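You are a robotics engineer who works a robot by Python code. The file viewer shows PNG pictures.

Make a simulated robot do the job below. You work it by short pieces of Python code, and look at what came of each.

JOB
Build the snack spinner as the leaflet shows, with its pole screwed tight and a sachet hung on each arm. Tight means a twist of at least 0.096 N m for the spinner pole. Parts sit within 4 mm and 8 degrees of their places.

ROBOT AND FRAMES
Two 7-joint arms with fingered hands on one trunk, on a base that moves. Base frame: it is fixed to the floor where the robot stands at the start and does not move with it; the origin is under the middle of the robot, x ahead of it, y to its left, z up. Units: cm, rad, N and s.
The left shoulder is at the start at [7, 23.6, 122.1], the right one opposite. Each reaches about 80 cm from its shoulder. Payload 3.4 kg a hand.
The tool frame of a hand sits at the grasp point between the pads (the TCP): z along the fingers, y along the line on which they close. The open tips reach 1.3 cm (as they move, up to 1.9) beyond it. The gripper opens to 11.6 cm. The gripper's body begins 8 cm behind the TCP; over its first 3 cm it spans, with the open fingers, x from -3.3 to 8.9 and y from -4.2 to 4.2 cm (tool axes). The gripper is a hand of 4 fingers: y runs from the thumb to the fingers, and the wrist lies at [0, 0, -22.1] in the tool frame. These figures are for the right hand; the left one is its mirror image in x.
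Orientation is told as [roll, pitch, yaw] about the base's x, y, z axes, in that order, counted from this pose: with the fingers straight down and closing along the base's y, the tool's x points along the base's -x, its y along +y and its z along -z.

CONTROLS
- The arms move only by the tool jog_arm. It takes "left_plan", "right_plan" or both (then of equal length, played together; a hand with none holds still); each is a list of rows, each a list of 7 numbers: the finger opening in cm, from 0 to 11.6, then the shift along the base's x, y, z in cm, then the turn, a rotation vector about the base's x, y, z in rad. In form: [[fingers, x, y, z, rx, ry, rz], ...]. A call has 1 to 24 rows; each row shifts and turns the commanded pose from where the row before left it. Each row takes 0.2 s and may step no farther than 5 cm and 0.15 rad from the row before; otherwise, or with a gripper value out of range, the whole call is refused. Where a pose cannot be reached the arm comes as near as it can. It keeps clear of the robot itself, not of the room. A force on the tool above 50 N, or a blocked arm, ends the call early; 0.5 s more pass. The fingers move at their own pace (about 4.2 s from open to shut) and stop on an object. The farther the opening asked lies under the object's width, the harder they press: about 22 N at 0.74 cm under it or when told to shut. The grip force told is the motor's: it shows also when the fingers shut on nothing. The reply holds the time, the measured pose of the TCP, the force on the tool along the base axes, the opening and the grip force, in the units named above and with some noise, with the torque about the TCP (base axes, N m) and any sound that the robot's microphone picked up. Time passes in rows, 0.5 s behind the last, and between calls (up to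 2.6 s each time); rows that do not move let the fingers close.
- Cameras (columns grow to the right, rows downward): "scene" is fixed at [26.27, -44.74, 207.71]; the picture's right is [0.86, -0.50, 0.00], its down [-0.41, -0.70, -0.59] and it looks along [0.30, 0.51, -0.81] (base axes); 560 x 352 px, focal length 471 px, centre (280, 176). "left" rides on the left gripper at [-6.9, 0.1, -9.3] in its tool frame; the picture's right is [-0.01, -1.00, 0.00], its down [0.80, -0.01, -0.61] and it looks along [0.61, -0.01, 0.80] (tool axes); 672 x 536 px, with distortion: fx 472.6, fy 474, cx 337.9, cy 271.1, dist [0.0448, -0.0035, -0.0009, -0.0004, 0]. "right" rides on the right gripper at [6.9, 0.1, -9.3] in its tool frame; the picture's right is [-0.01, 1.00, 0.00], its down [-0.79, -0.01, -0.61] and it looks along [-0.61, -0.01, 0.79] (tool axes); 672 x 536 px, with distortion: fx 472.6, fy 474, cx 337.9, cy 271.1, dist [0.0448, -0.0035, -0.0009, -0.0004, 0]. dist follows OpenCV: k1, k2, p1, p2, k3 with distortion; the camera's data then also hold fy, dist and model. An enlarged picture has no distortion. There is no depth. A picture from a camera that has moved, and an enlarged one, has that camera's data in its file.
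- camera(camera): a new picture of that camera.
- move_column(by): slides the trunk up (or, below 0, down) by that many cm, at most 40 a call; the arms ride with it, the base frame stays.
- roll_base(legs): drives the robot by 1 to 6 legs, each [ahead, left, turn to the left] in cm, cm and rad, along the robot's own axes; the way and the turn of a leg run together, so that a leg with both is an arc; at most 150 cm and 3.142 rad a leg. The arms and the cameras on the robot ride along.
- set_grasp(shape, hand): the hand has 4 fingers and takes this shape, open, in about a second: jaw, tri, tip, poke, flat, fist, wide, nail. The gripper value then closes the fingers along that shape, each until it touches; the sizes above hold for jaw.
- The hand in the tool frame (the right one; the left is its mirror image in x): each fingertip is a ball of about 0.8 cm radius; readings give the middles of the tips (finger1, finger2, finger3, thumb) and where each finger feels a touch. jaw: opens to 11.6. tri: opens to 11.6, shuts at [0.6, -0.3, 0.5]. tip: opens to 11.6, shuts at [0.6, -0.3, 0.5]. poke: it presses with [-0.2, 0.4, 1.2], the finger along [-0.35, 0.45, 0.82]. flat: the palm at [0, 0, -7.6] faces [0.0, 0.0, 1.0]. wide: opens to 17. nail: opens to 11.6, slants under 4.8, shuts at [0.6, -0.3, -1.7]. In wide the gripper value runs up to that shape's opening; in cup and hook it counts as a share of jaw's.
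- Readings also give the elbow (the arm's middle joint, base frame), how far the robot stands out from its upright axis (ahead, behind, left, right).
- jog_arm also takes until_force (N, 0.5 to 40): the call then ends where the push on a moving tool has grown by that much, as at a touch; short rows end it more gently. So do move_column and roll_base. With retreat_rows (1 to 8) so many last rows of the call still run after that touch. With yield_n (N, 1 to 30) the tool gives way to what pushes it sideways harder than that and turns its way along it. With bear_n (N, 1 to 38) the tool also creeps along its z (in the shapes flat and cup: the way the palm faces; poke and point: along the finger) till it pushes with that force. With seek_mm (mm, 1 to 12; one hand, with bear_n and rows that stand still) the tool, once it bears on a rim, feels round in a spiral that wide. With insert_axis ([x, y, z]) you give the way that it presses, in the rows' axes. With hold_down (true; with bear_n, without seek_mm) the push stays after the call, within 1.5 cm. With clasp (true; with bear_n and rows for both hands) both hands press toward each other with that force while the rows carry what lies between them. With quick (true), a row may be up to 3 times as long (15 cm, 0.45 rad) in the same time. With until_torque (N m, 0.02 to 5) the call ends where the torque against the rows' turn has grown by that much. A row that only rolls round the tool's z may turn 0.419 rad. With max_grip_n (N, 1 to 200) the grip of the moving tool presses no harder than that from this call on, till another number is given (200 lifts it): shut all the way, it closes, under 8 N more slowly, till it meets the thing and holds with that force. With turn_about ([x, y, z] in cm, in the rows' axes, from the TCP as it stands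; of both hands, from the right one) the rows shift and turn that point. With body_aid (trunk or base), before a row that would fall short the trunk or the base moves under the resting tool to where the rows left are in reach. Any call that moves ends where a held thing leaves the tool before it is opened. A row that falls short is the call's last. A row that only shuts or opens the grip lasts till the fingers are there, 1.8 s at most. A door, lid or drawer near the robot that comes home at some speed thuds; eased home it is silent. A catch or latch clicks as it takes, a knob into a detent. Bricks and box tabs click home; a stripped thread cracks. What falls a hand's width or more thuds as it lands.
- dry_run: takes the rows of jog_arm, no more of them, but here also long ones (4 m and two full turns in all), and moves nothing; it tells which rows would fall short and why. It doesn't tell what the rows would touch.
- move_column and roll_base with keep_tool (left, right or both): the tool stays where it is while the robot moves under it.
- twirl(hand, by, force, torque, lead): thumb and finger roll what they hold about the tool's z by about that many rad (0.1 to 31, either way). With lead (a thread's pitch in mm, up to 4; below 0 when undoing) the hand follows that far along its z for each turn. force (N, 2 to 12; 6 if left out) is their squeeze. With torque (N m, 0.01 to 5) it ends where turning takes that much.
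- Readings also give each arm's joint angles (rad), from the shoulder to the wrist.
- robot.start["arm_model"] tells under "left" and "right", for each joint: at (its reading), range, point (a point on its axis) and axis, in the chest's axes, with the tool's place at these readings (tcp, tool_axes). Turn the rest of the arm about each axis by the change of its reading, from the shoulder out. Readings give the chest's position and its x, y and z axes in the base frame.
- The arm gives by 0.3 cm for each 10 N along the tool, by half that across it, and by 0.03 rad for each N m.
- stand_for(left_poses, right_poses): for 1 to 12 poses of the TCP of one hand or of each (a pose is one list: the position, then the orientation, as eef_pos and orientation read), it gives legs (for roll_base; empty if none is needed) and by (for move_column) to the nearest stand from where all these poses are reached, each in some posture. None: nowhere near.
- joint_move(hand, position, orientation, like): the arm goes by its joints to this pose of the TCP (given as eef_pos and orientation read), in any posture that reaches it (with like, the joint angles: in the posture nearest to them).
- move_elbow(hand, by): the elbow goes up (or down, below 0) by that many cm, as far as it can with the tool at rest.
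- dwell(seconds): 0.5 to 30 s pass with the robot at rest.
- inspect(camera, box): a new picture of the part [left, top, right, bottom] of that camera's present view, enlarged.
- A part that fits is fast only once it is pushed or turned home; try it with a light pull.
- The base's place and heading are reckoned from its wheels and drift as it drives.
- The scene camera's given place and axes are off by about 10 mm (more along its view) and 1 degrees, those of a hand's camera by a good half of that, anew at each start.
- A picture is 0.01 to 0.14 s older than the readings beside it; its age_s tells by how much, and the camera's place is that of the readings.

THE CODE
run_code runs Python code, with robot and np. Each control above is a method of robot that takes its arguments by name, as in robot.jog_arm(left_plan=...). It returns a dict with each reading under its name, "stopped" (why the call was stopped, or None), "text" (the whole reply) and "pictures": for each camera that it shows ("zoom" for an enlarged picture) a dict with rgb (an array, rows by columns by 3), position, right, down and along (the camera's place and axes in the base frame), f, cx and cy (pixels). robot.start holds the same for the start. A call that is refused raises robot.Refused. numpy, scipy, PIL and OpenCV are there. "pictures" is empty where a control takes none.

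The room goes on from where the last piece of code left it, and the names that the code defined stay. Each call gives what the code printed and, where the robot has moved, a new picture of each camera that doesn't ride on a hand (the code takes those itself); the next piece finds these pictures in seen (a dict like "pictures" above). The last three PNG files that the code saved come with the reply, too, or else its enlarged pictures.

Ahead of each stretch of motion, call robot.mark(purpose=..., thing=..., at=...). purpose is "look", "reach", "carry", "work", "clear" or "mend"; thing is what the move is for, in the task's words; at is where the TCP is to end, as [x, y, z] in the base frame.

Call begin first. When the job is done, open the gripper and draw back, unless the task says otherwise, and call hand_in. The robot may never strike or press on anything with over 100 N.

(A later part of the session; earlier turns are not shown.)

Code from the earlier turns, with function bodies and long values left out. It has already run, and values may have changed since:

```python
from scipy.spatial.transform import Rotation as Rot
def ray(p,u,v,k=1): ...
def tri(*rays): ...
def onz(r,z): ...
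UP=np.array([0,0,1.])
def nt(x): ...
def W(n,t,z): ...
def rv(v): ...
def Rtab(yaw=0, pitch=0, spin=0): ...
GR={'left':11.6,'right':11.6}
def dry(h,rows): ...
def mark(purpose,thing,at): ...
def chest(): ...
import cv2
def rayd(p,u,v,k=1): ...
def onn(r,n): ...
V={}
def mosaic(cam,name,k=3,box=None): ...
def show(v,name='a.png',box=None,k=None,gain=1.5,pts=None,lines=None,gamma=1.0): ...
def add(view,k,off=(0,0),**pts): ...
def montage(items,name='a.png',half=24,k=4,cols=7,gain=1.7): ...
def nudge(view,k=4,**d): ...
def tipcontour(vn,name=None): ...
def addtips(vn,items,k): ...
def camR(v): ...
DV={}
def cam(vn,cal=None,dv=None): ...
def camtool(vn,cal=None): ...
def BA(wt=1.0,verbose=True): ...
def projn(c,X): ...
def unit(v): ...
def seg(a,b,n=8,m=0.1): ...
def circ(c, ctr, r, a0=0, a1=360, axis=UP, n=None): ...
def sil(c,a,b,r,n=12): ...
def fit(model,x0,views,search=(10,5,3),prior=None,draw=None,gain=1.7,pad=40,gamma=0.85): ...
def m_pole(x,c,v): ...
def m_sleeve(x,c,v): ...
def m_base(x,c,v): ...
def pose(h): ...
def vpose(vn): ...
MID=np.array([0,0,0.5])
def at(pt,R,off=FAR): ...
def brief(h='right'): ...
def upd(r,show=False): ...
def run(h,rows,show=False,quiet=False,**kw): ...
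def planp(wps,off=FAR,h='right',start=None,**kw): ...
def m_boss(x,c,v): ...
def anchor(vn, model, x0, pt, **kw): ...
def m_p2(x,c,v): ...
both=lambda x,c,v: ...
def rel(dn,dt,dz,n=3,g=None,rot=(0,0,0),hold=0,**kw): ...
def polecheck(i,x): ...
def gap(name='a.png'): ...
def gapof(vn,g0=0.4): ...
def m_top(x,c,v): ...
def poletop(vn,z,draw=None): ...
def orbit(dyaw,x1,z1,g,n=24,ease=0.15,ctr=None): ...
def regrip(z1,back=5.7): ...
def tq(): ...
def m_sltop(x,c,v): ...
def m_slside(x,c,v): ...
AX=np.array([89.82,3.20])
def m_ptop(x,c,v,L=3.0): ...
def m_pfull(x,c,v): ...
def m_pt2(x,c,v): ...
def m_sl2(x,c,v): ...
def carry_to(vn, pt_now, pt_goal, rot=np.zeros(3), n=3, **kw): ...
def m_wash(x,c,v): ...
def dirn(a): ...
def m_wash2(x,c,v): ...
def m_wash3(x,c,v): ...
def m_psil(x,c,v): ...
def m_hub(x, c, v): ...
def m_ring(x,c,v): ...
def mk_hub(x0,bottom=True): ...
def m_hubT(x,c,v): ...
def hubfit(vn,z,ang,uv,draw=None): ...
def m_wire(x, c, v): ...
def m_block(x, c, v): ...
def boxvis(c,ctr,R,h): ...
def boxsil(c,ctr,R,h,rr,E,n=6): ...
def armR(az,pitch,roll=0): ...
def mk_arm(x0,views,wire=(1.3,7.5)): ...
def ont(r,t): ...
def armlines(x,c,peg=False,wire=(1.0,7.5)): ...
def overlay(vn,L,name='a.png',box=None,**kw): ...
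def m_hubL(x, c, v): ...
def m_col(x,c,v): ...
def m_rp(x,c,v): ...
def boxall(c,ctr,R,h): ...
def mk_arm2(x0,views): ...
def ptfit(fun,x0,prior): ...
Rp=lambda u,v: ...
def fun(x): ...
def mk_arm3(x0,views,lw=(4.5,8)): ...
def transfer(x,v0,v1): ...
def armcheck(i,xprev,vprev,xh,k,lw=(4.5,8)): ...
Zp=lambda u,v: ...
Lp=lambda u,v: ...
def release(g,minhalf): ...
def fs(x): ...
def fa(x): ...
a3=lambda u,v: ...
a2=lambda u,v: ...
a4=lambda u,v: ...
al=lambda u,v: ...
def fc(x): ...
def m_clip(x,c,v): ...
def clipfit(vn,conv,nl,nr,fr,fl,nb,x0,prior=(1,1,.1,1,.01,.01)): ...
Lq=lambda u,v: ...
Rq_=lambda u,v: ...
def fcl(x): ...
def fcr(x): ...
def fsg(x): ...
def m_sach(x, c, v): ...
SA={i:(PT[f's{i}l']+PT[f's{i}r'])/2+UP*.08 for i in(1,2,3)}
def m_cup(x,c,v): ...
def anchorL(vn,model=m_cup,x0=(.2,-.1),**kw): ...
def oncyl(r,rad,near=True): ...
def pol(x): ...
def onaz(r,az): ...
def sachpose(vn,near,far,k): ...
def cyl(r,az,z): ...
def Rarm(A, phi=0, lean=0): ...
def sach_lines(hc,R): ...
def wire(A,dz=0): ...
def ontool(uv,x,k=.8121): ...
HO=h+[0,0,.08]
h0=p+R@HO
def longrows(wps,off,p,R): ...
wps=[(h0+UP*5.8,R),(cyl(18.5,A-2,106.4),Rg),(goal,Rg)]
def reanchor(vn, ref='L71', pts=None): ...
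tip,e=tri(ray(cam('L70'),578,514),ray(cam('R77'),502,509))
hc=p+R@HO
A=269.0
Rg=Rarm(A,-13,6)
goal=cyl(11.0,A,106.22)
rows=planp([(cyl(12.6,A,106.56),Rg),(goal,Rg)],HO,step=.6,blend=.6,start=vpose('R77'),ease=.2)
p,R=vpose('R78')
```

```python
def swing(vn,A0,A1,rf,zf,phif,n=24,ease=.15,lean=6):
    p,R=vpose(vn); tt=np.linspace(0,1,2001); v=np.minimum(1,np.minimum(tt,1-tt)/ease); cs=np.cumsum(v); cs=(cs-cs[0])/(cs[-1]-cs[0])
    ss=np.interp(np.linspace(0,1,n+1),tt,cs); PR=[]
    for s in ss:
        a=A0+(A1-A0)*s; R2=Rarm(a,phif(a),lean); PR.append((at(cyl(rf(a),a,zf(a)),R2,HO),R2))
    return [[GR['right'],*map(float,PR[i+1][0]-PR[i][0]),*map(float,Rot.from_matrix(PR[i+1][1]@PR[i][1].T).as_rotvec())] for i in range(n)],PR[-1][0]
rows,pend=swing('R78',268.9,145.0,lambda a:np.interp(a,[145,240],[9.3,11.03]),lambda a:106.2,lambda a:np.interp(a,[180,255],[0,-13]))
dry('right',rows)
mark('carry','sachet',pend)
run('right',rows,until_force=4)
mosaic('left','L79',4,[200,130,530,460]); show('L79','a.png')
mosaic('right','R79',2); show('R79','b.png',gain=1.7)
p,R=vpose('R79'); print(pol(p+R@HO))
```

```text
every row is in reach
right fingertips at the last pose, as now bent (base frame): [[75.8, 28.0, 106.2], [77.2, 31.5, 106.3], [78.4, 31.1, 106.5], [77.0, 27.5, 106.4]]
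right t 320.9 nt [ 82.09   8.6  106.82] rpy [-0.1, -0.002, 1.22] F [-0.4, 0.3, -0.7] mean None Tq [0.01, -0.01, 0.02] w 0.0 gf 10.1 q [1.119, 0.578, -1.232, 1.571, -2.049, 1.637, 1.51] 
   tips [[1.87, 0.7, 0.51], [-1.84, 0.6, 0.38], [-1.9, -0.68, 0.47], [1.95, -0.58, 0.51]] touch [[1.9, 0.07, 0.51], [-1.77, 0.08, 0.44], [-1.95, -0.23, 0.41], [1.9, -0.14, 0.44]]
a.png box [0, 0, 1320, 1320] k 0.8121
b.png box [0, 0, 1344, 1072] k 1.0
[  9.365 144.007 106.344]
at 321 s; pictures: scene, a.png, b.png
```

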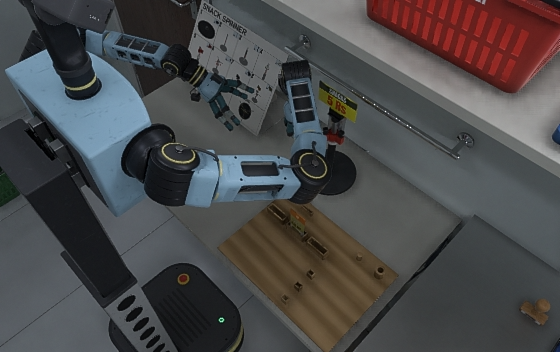

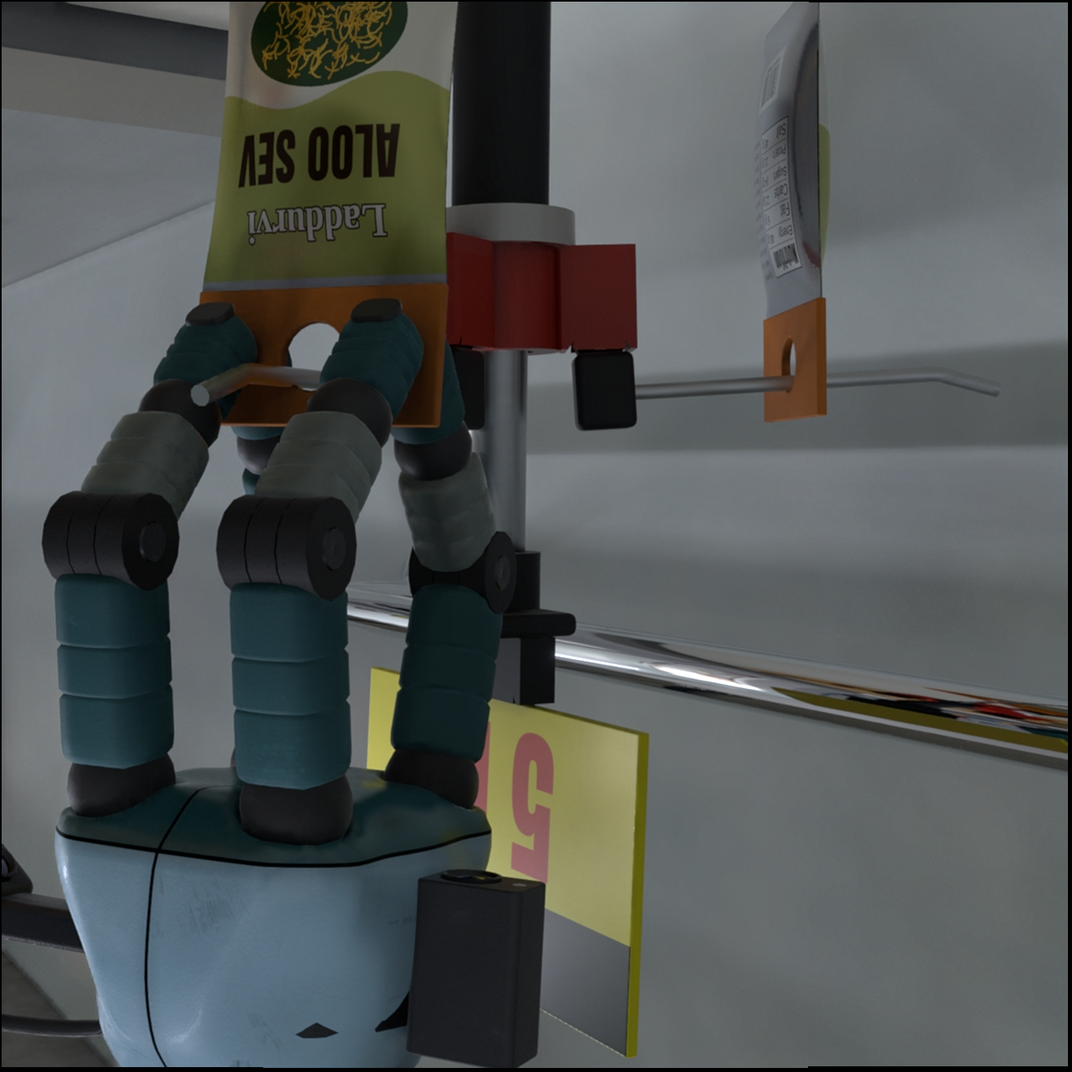

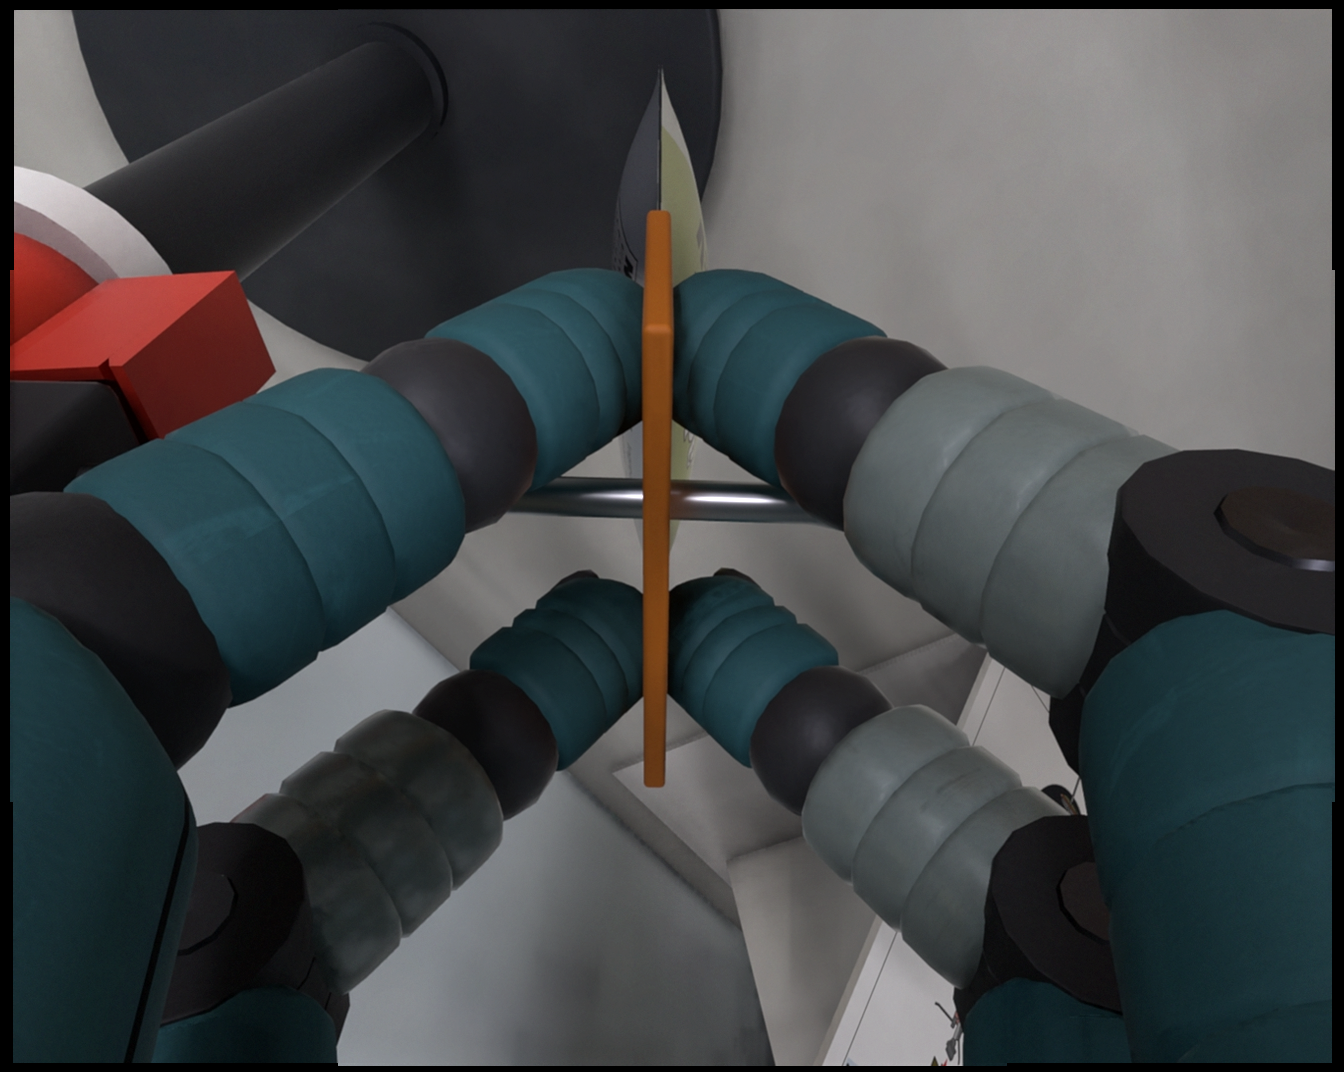

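```python
reanchor('L79') if False else None
DV.pop('L79',None); c0=cam('L71'); c=cam('L79')
R0=np.c_[c0['right'],c0['down'],c0['along']]; R1=np.c_[c['right'],c['down'],c['along']]
DV['L79']=np.r_[c0['position']-c['position'],Rot.from_matrix(R0@R1.T).as_rotvec()]
c=cam('L79')
print('tip',pol(oncyl(ray(c,200,394,.8121),12.55)),'bend',pol(oncyl(ray(c,246,374,.8121),10.85)))
print('other arm sachet', pol(onaz(ray(c,791,382,.8121),27)), pol(oncyl(ray(c,1000,392,.8121),12.55,False)))
p,R=vpose('R79'); hc=p+R@HO
for z in(106.4,106.5,106.6): print(pol(onz(ray(cam('R79'),657,498),z)))
overlay('L79',sach_lines(hc,R),'a.png',[200,300,820,620])
```

```text
tip [ 12.55  146.819 107.185] bend [ 10.85  147.794 106.701]
other arm sachet [  7.542  27.    106.005] [ 12.55   32.732 106.228]
[  9.358 145.322 106.4  ]
[  9.371 145.747 106.5  ]
[  9.384 146.172 106.6  ]
a.png box [200, 300, 820, 620] k 2.1677
at 321 s; pictures: a.png
```

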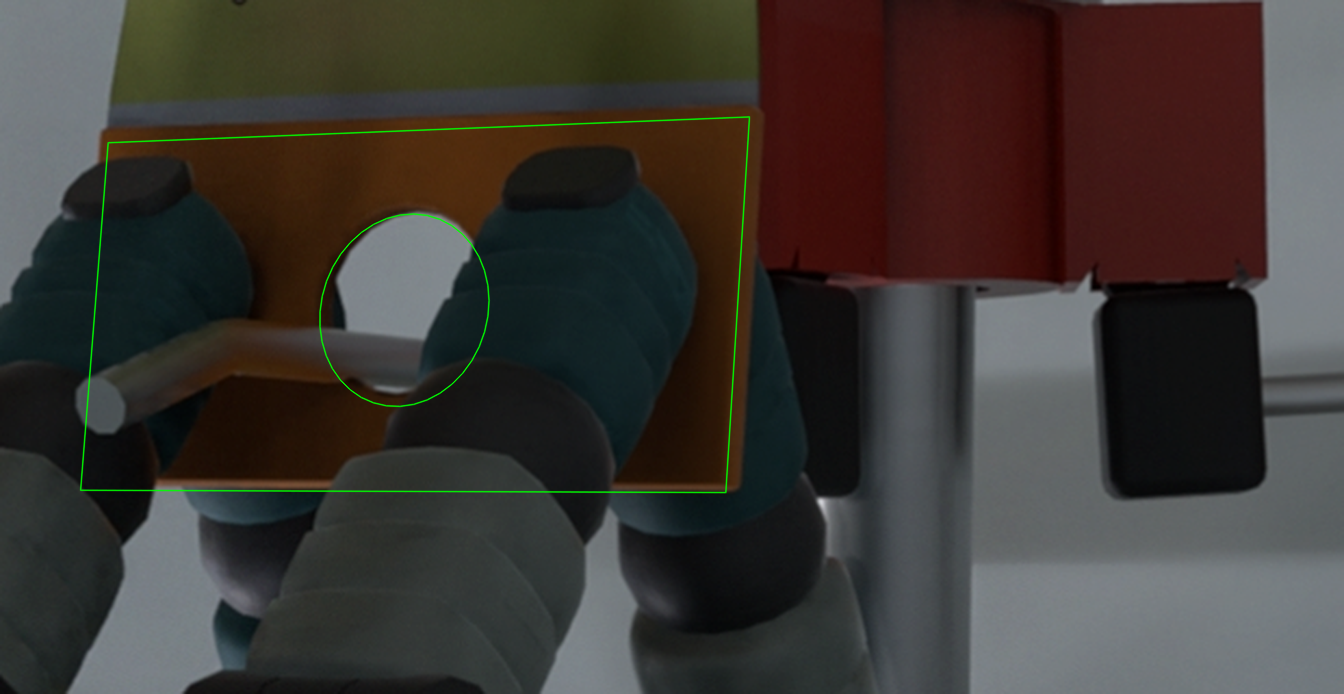

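```python
A=146.6; Rg=Rarm(A,0,6); goal=cyl(7.45,A,106.08)
mark('carry','sachet',at(goal,Rg,HO))
rows=planp([(cyl(8.3,A-.5,106.35),Rg),(goal,Rg)],HO,step=.6,blend=.6,start=vpose('R79'),ease=.2)
r=run('right',rows,until_force=4)
p,R=pose('right'); print(pol(p+R@HO))
assert not r.get('stopped')
mark('clear','sachet',p-R[:,2]*4)
release(2.4,1.6)
mosaic('left','L80',4,[200,130,530,460]); show('L80','a.png')
mosaic('right','R80',2); show('R80','b.png')
```

```text
right t 322.2 nt [ 83.43   7.33 106.53] rpy [-0.106, 0.003, 1.251] F [0.1, 0.4, 0.5] mean None Tq [0.0, 0.0, -0.03] w 0.0 gf 9.1 q [1.127, 0.585, -1.232, 1.52, -2.047, 1.613, 1.428] 
   tips [[1.87, 0.7, 0.51], [-1.84, 0.6, 0.38], [-1.9, -0.68, 0.47], [1.95, -0.58, 0.51]] touch [[1.93, 0.07, 0.44], [-1.75, 0.1, 0.37], [-1.86, -0.23, 0.38], [1.84, -0.05, 0.54]]
[  7.504 146.649 106.067]
right t 323.4 nt [ 83.43   7.34 106.52] rpy [-0.106, 0.001, 1.251] F [-0.8, -0.2, 0.2] mean [-0.25, -0.05, 0.0] Tq [0.0, 0.01, 0.03] w 2.36 gf 0.1 q [1.127, 0.585, -1.234, 1.52, -2.049, 1.613, 1.428] 
   tips [[1.9, 2.01, 0.47], [-1.94, 2.02, 0.5], [-1.86, -1.98, 0.4], [1.89, -1.99, 0.48]] touch None
a.png box [0, 0, 1320, 1320] k 0.8121
b.png box [0, 0, 1344, 1072] k 1.0
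at 324 s; pictures: scene, a.png, b.png
```

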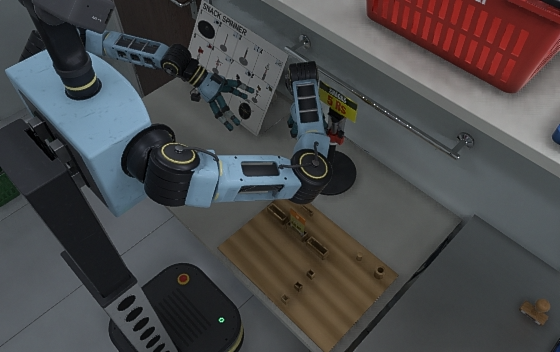

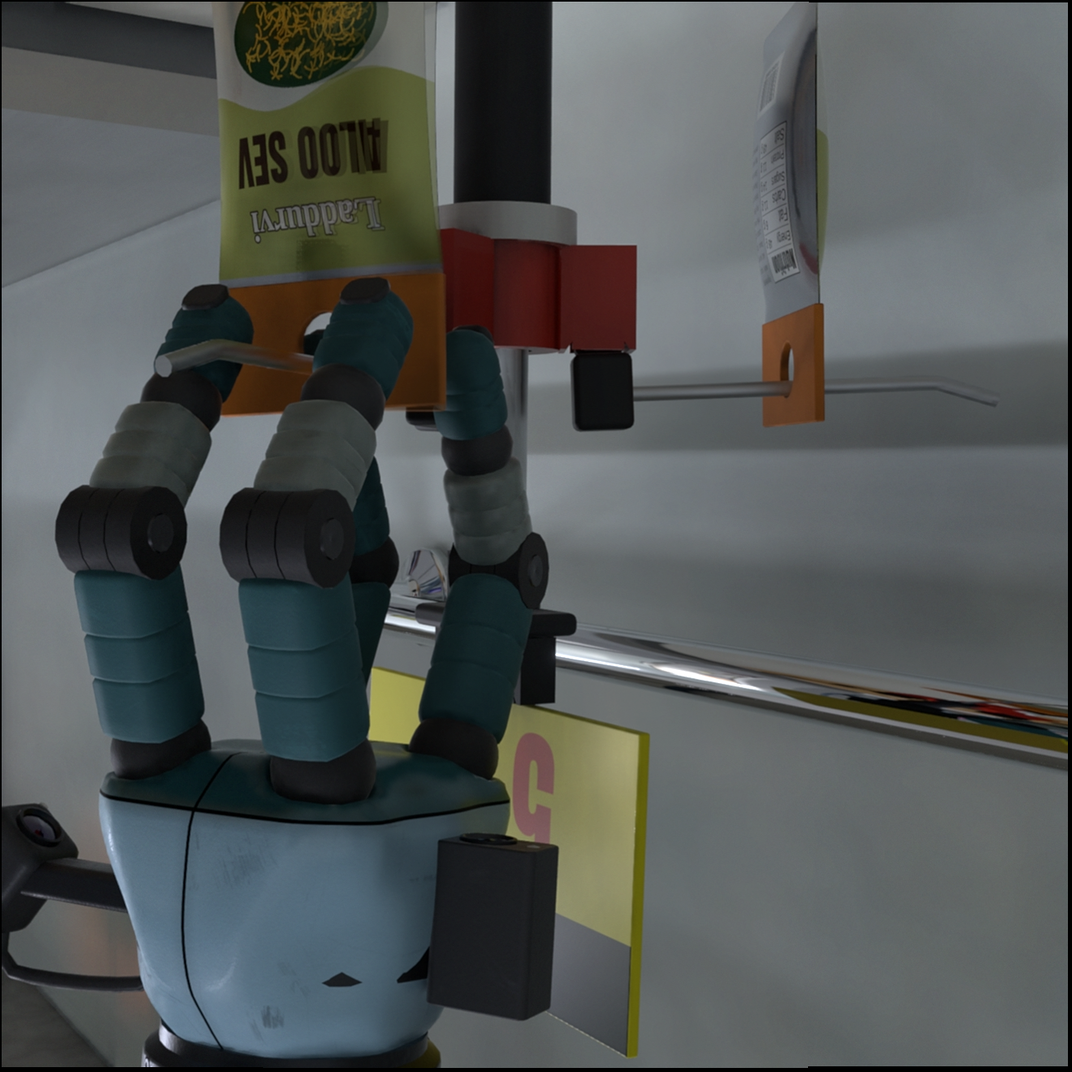

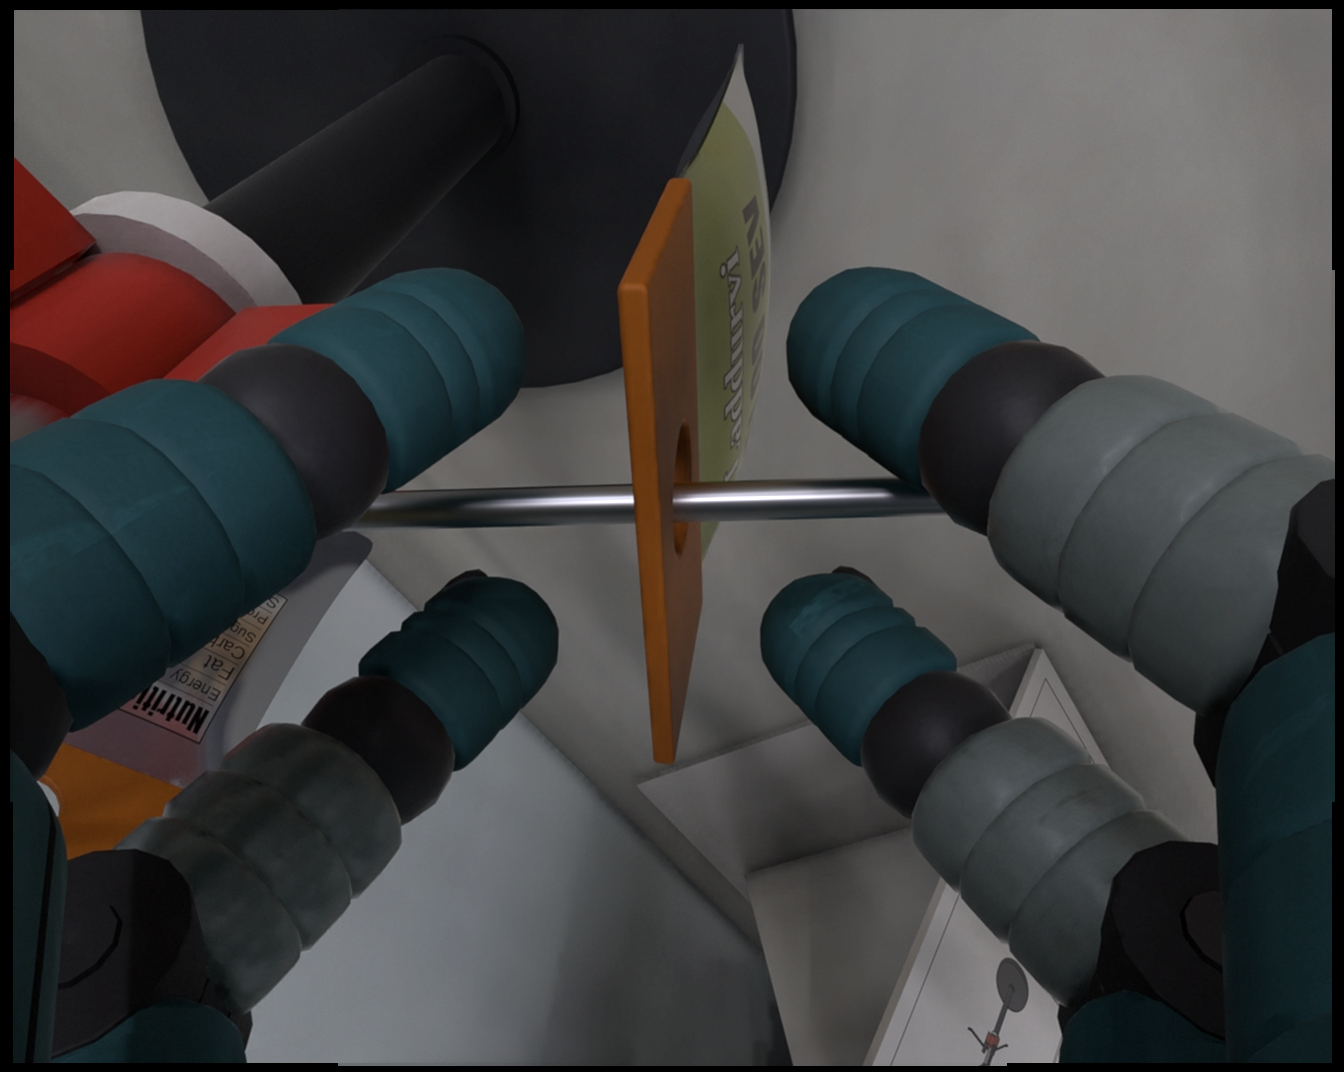

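```python
p,R=pose('right'); m0=p+R@MID; R9=Rtab(89.0)
goal=SA[2]+UP*2+W(-.08,.05,0); print(nt(goal))
rows=planp([(m0-R[:,2]*4.2,R),(W(76.3,2.5,109.4),Rarm(158,0,4)),(goal+UP*3,R9),(goal,R9)],MID,step=2.6,blend=1.6,start=(p,R))
mark('reach','sachet',at(goal,R9,MID))
run('right',rows)
mosaic('left','L81',2); show('L81','a.png')
mosaic('right','R81',3,[224,0,448,400]); show('R81','b.png')
mosaic('scene','S81',6,[280,80,400,180]); show('S81','c.png')
```

```text
[66.235 -5.277 99.189]
right t 327.6 nt [66.12 -5.44 99.78] rpy [0.001, 0.002, 1.817] F [0.1, -0.1, 0.2] mean None Tq [0.01, 0.02, 0.0] w 2.36 gf 0.1 q [0.798, 1.292, -1.265, 2.112, -1.984, 1.302, 0.852] 
   tips [[1.9, 2.01, 0.47], [-1.94, 2.02, 0.5], [-1.86, -1.98, 0.4], [1.89, -1.99, 0.48]] touch None
a.png box [0, 0, 1344, 1072] k 1.0
b.png box [0, 0, 672, 1200] k 0.8933
c.png box [0, 0, 720, 600] k 1.7867
at 328 s; pictures: scene, a.png, b.png, c.png
```

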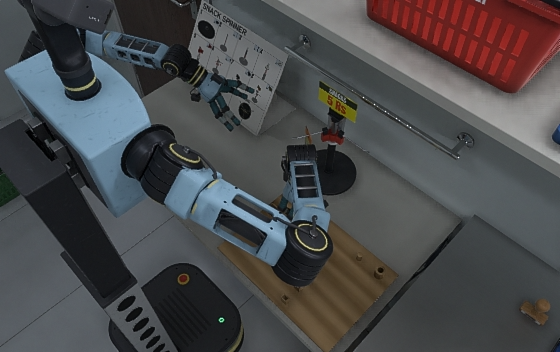

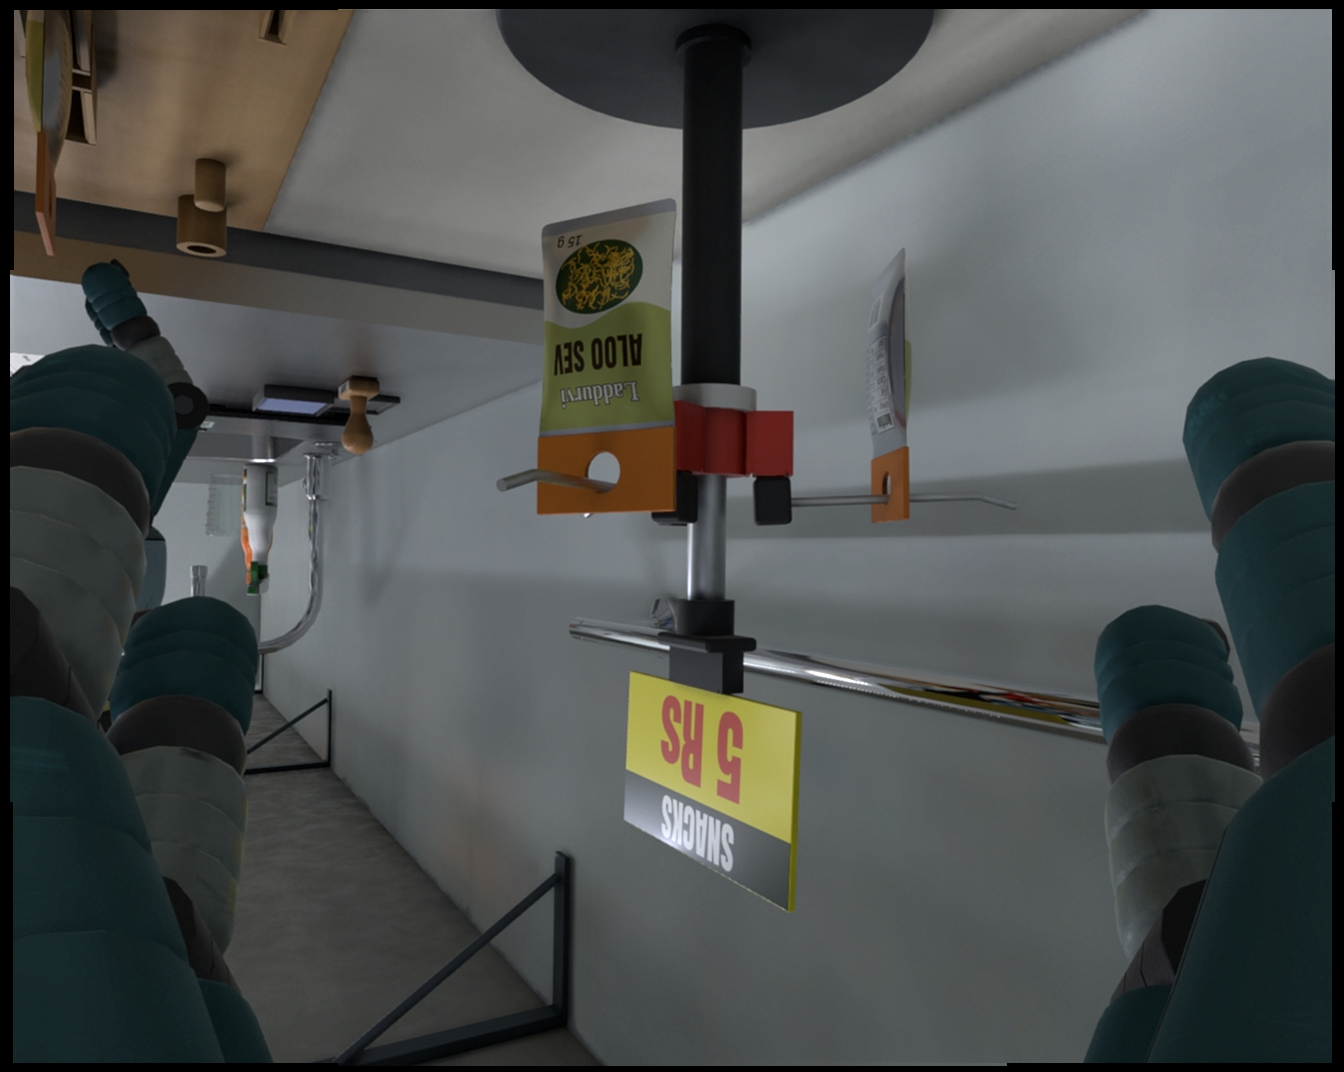

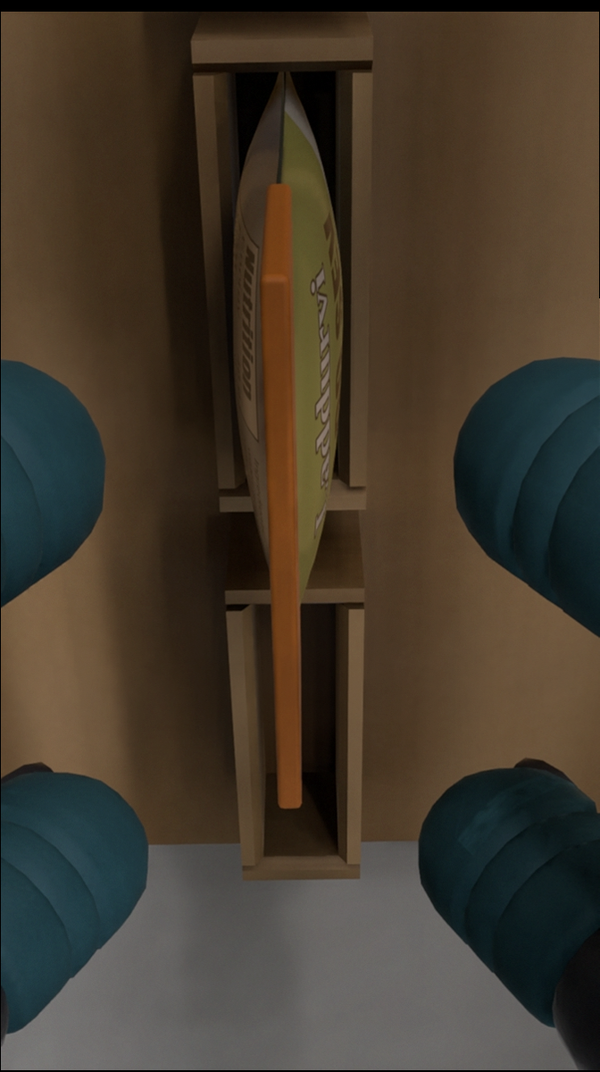

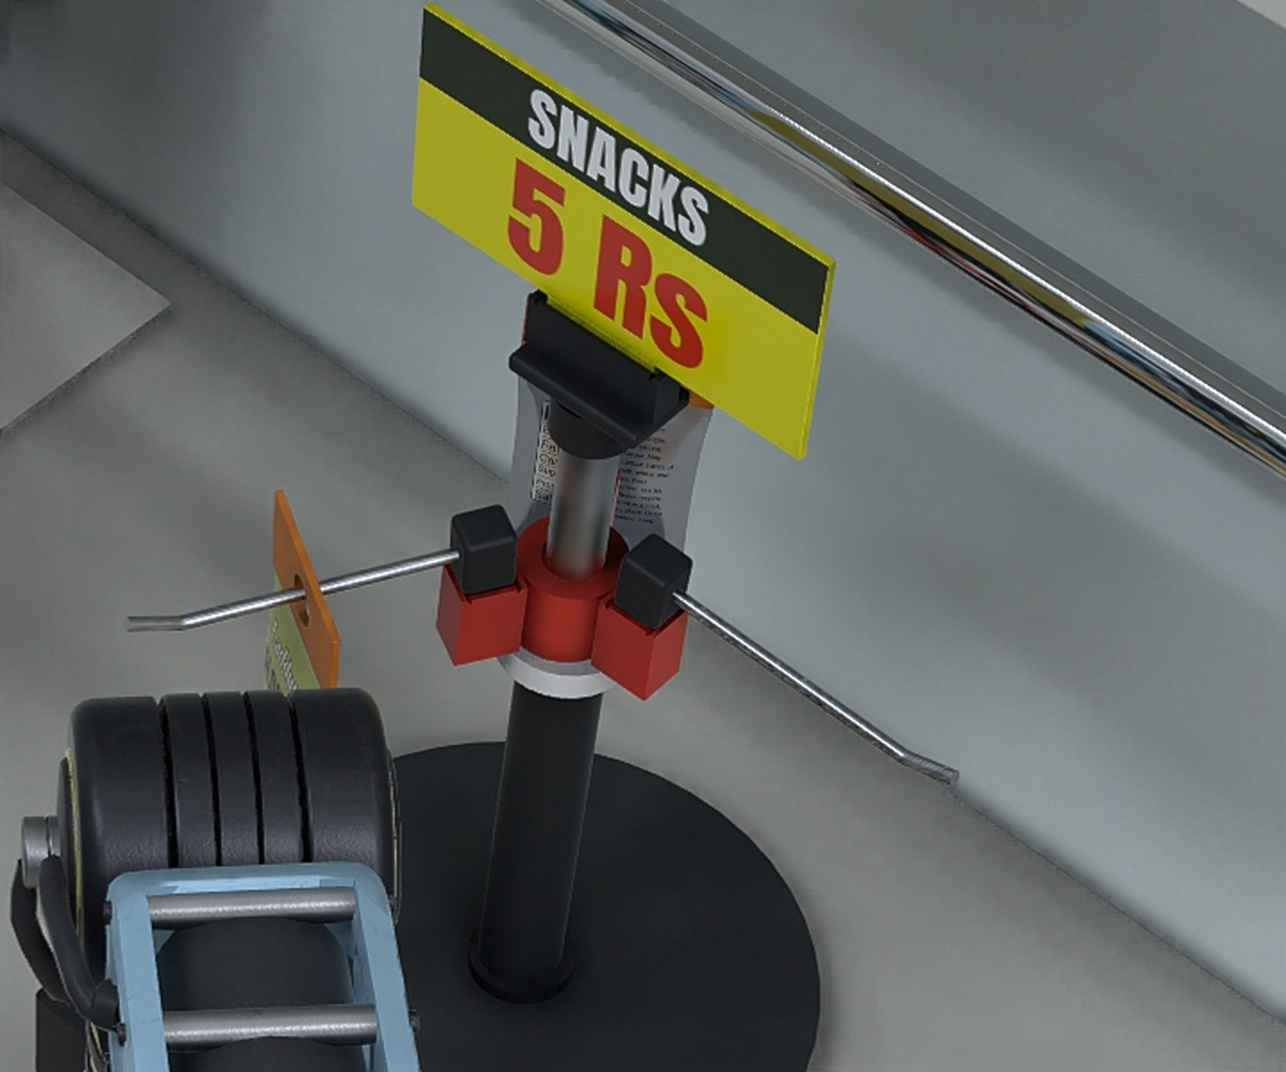

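```python
m,az=sachpose('R81',(275,279),(290,807),.8933); print(nt(m),az)
Rg=Rtab(az); goal=m-UP*1.42
assert abs(m[2]-97.2)<.35 and abs(az-90)<4
mark('reach','sachet',at(goal,Rg,MID))
rows=planp([(goal,Rg,1.8)],MID,step=1.2,start=vpose('R81'))
run('right',rows,quiet=True)
run('right',[[0,0,0,0,0,0,0]]*2,max_grip_n=10)
mosaic('right','R82',2); show('R82','b.png')
mosaic('scene','S82',6,[280,80,400,180]); show('S82','c.png')
mosaic('left','L82',4,[200,130,530,460]); show('L82','a.png')
```

```text
[66.387 -5.332 97.281] 89.54101598260768
right t 330.2 nt [66.17 -5.45 96.24] rpy [0.0, 0.0, 1.828] F [0.2, 0.8, 0.5] mean [0.1, -0.11, 0.1] Tq [0.01, 0.01, 0.03] w 0.0 gf 10.0 q [0.749, 1.241, -1.299, 2.04, -2.046, 1.241, 0.841] 
   tips [[1.93, 0.76, 0.36], [-1.89, 0.72, 0.44], [-1.86, -0.63, 0.38], [1.86, -0.5, 0.35]] touch [[1.95, 0.2, 0.46], [-1.77, 0.19, 0.41], [-1.96, -0.12, 0.42], [1.91, 0.1, 0.42]]
b.png box [0, 0, 1344, 1072] k 1.0
c.png box [0, 0, 720, 600] k 1.7867
a.png box [0, 0, 1320, 1320] k 0.8121
at 330 s; pictures: scene, b.png, c.png, a.png
```

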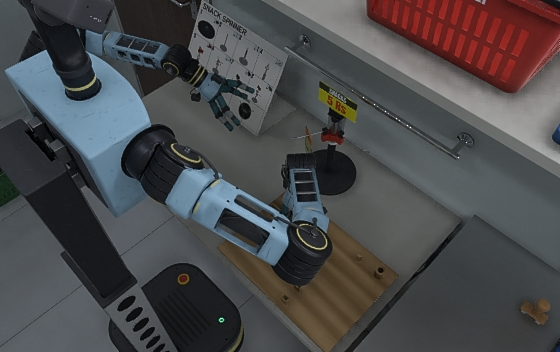

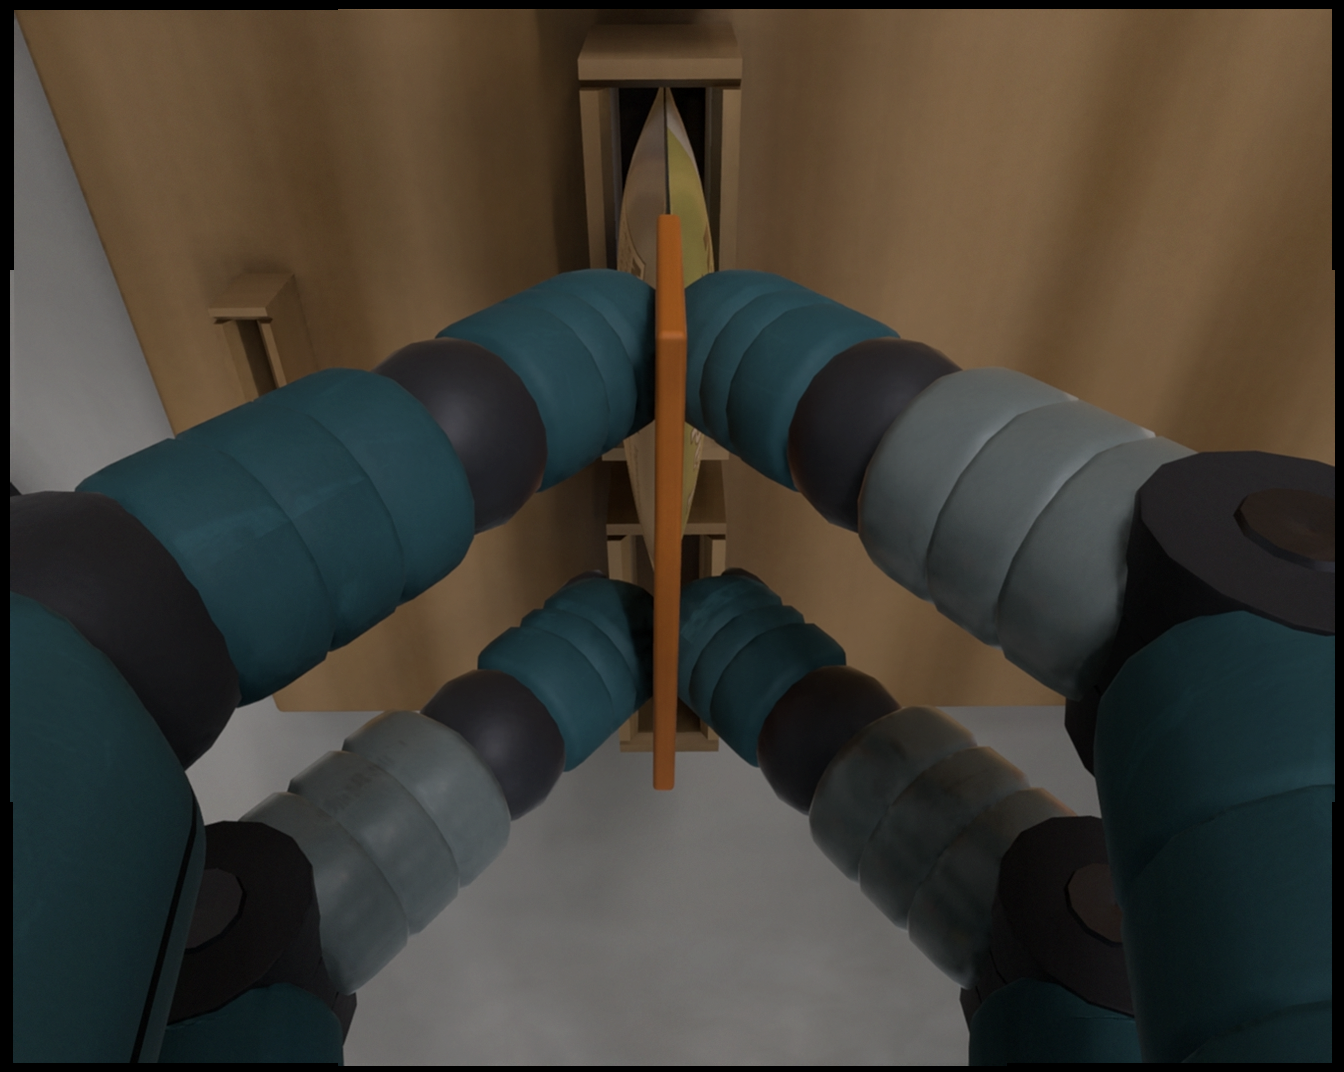

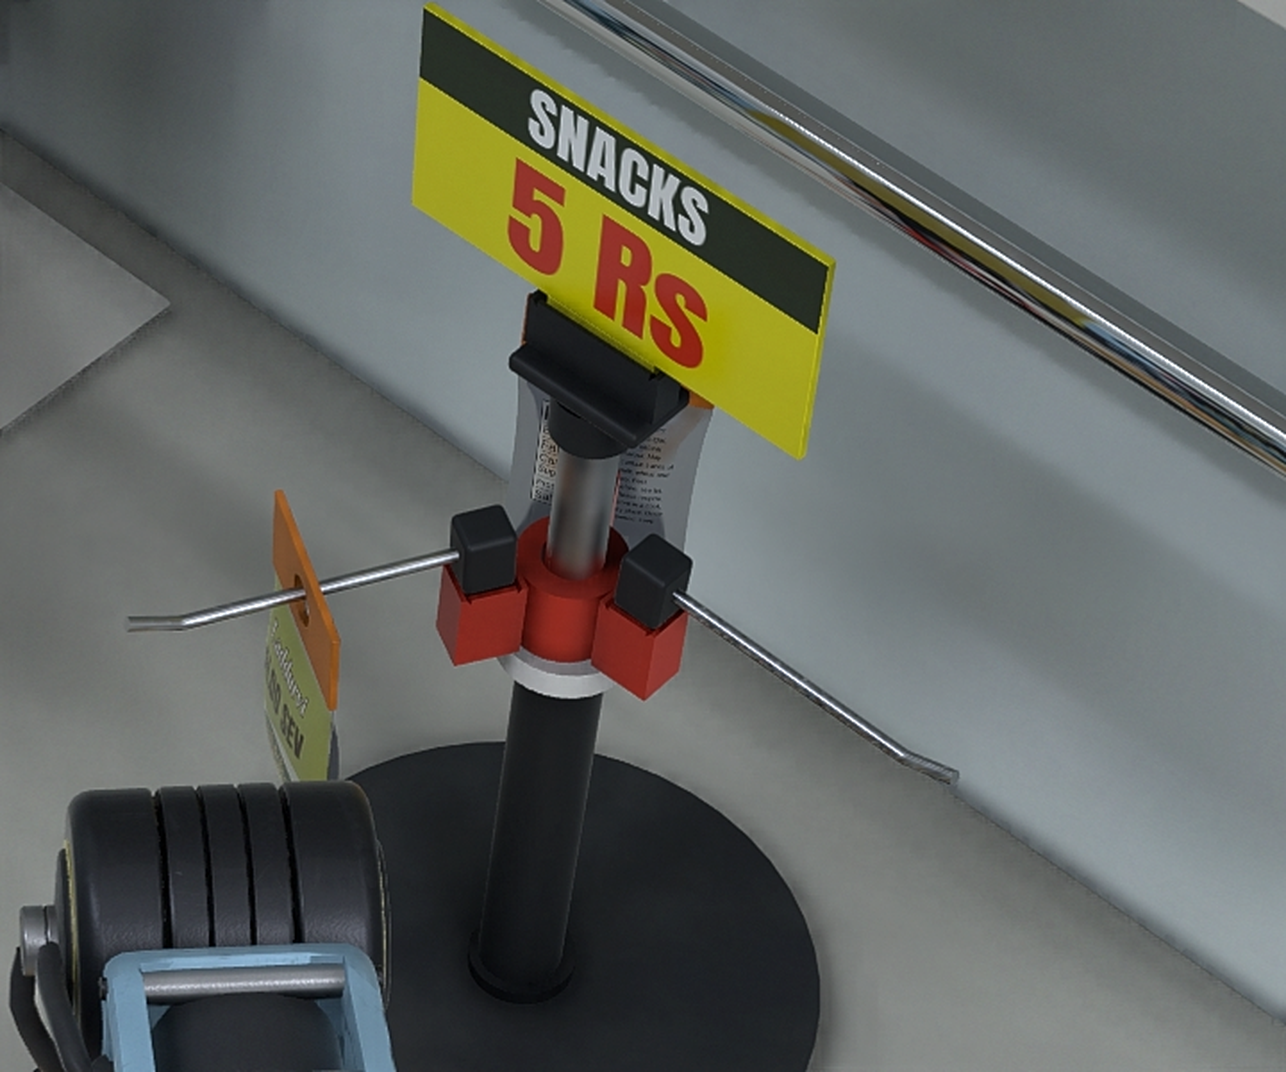

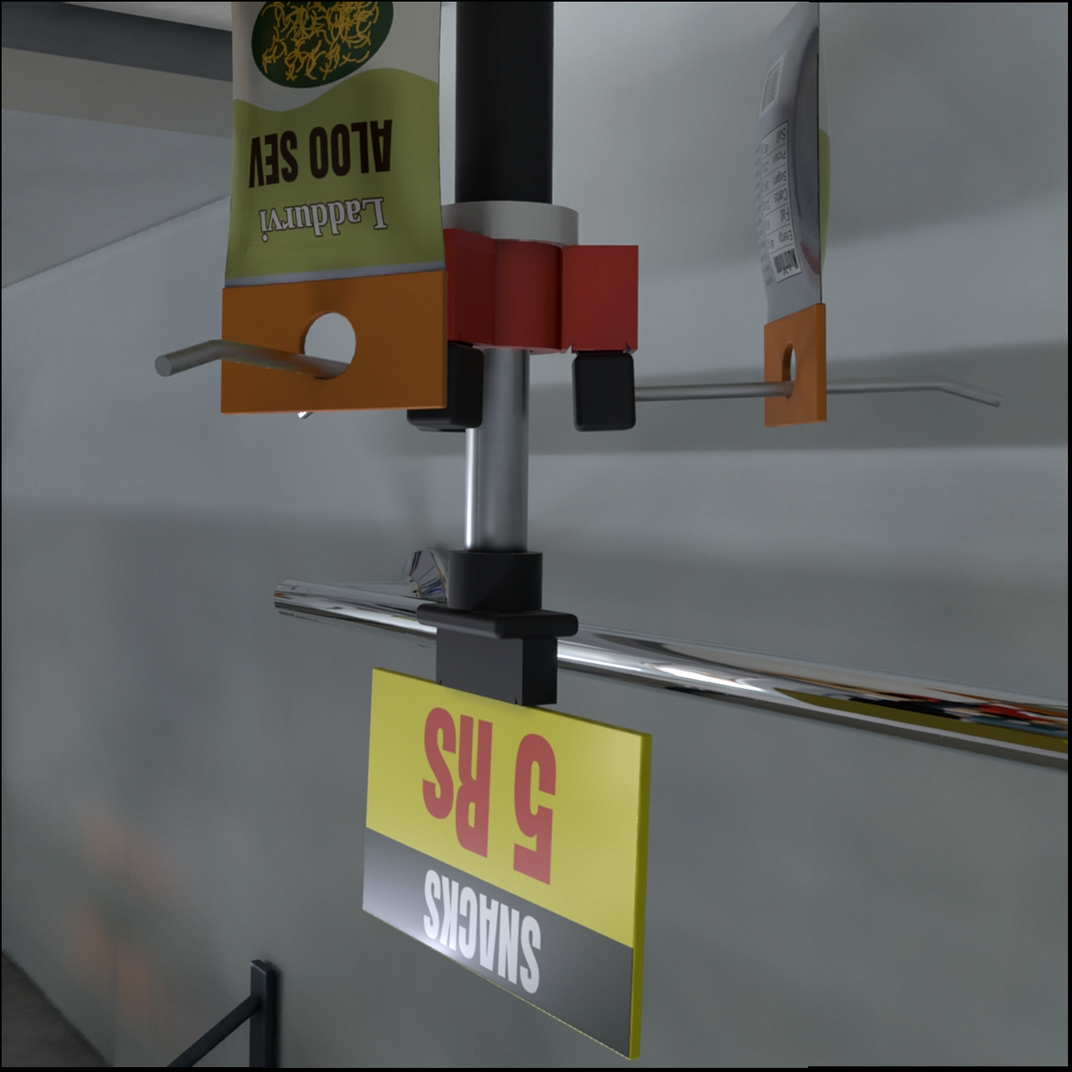

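```python
m,az=sachpose('R82',(671,335),(664,788),1); p,R=vpose('R82'); h=R.T@(m-UP*1.36-p); print(nt(m),az,h)
HO=h+[0,0,.1]
reanchor('L82')
tip,e=tri(ray(cam('L82'),302,414,.8121),ray(cam('S82'),954,777,1.7867)); print('tip',pol(tip),e)
A=pol(tip)[1]-.15; assert 268<A<274
Rg=Rarm(A,-15,6); goal=cyl(14.0,A,tip[2])
h0=p+R@HO
wps=[(h0+UP*5.8,R),(cyl(18.8,A-3,106.4),Rg),(goal,Rg)]
rows=planp(wps,HO,step=2.4,blend=2.2,start=(p,R)); print(len(rows)); dry('right',rows)
q=p.copy();Q=R.copy()
for r_ in rows: q=q+r_[1:4]; Q=rv(r_[4:])@Q; print(nt(q).round(1),'tip in tool',(Q.T@(tip-q)).round(1),'cam',nt(q+Q@[8.9,0,-8]).round(1))
```

```text
[66.212 -5.194 97.368] 88.2291799324102 [-0.01   0.103  0.397]
reanchor 2 1 0.998
tip [ 12.683 271.133 106.651] [0.07, 0.07]
23
every row is in reach
right fingertips at the last pose, as now bent (base frame): [[91.6, 12.5, 107.2], [88.0, 11.7, 106.2], [87.6, 12.9, 106.3], [91.2, 13.7, 107.3]]
[66.3 -5.2 96.6] tip in tool [  4.1 -23.8 -10.1] cam [ 66.3 -14.1 104.6]
[66.3 -5.2 97.2] tip in tool [  4.1 -23.8  -9.5] cam [ 66.3 -14.1 105.2]
[66.3 -5.2 98.2] tip in tool [  4.1 -23.8  -8.4] cam [ 66.3 -14.1 106.2]
[66.3 -5.2 99.7] tip in tool [  4.1 -23.8  -7. ] cam [ 66.3 -14.1 107.7]
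[ 66.5  -5.3 101.2] tip in tool [  4.  -23.6  -5.5] cam [ 66.4 -14.2 109.2]
[ 67.5  -5.7 102.3] tip in tool [  5.4 -22.3  -4. ] cam [ 68.  -14.6 110.4]
[ 69.3  -6.5 102.8] tip in tool [  7.  -19.9  -3. ] cam [ 70.7 -15.2 111. ]
[ 71.1  -7.3 103.2] tip in tool [  8.1 -17.5  -2.2] cam [ 73.4 -15.7 111.5]
[ 72.9  -8.1 103.6] tip in tool [  8.7 -15.1  -1.6] cam [ 76.  -16.1 112. ]
[ 74.7  -9.  103.9] tip in tool [  8.9 -12.9  -1. ] cam [ 78.5 -16.3 112.5]
[ 76.5  -9.8 104.3] tip in tool [  8.6 -10.8  -0.5] cam [ 81.  -16.6 113. ]
[ 78.2 -10.6 104.7] tip in tool [ 8.  -9.  -0.1] cam [ 83.4 -16.7 113.6]
[ 80.  -11.4 105. ] tip in tool [ 7.1 -7.5  0.2] cam [ 85.7 -16.7 114.1]
[ 81.8 -12.2 105.4] tip in tool [ 6.  -6.4  0.5] cam [ 87.9 -16.7 114.7]
[ 83.6 -13.  105.8] tip in tool [ 4.7 -5.7  0.7] cam [ 90.  -16.7 115.2]
[ 85.4 -13.9 106.1] tip in tool [ 3.4 -5.4  0.9] cam [ 91.9 -16.6 115.8]
[ 87.2 -14.7 106.5] tip in tool [ 2.1 -5.5  1. ] cam [ 93.8 -16.6 116.3]
[ 88.6 -14.8 106.8] tip in tool [ 1.2 -5.2  1.1] cam [ 95.2 -15.8 116.8]
[ 89.3 -13.8 107. ] tip in tool [ 0.6 -4.3  1. ] cam [ 95.9 -14.8 116.9]
[ 89.6 -12.5 107. ] tip in tool [ 0.3 -3.   0.8] cam [ 96.1 -13.5 117. ]
[ 89.8 -11.5 107.1] tip in tool [ 0.1 -2.   0.7] cam [ 96.3 -12.5 117.1]
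[ 89.9 -10.9 107.1] tip in tool [ 0.  -1.4  0.7] cam [ 96.4 -11.9 117.1]
[ 89.9 -10.7 107.1] tip in tool [-0.  -1.2  0.6] cam [ 96.5 -11.7 117.1]
at 330 s; pictures: scene
```

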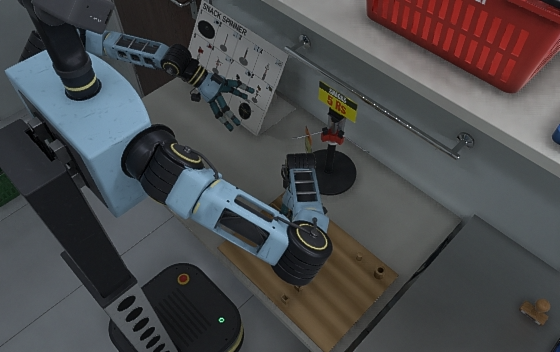

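```python
Rg=Rarm(A,-16,6); goal=cyl(14.0,A,tip[2])
wps=[(h0+UP*5.8,R),(cyl(18.8,A-3,106.4),Rg),(goal,Rg)]
rows=planp(wps,HO,step=2.4,blend=2.2,start=(p,R))
mark('carry','sachet',at(goal,Rg,HO))
run('right',rows)
mosaic('left','L83',4,[200,130,530,460]); reanchor('L83')
mosaic('right','R83',2); show('R83','b.png',gain=2)
p,R=vpose('R83'); hc=p+R@HO; print('hole by tool',pol(hc))
overlay('L83',sach_lines(hc-R[:,1]*.2,R)+[wire(pol(tip)[1],tip[2]-106.54)],'a.png',[190,420,470,600],gain=2.2)
```

```text
right t 335.4 nt [ 89.82 -10.85 107.09] rpy [-0.111, 0.272, -2.893] F [0.1, 0.6, 0.6] mean None Tq [0.0, -0.02, 0.01] w 0.0 gf 10.0 q [1.136, 0.934, -1.196, 1.304, -1.803, 1.225, -1.258] 
   tips [[1.93, 0.76, 0.36], [-1.89, 0.72, 0.44], [-1.88, -0.71, 0.44], [1.86, -0.5, 0.35]] touch [[1.92, 0.26, 0.45], [-1.79, 0.14, 0.39], [-1.86, -0.07, 0.35], [1.91, 0.01, 0.38]]
reanchor 2 1 0.995
b.png box [0, 0, 1344, 1072] k 1.0
hole by tool [ 14.012 269.98  106.593]
a.png box [190, 420, 470, 600] k 4.8
at 335 s; pictures: scene, b.png, a.png
```

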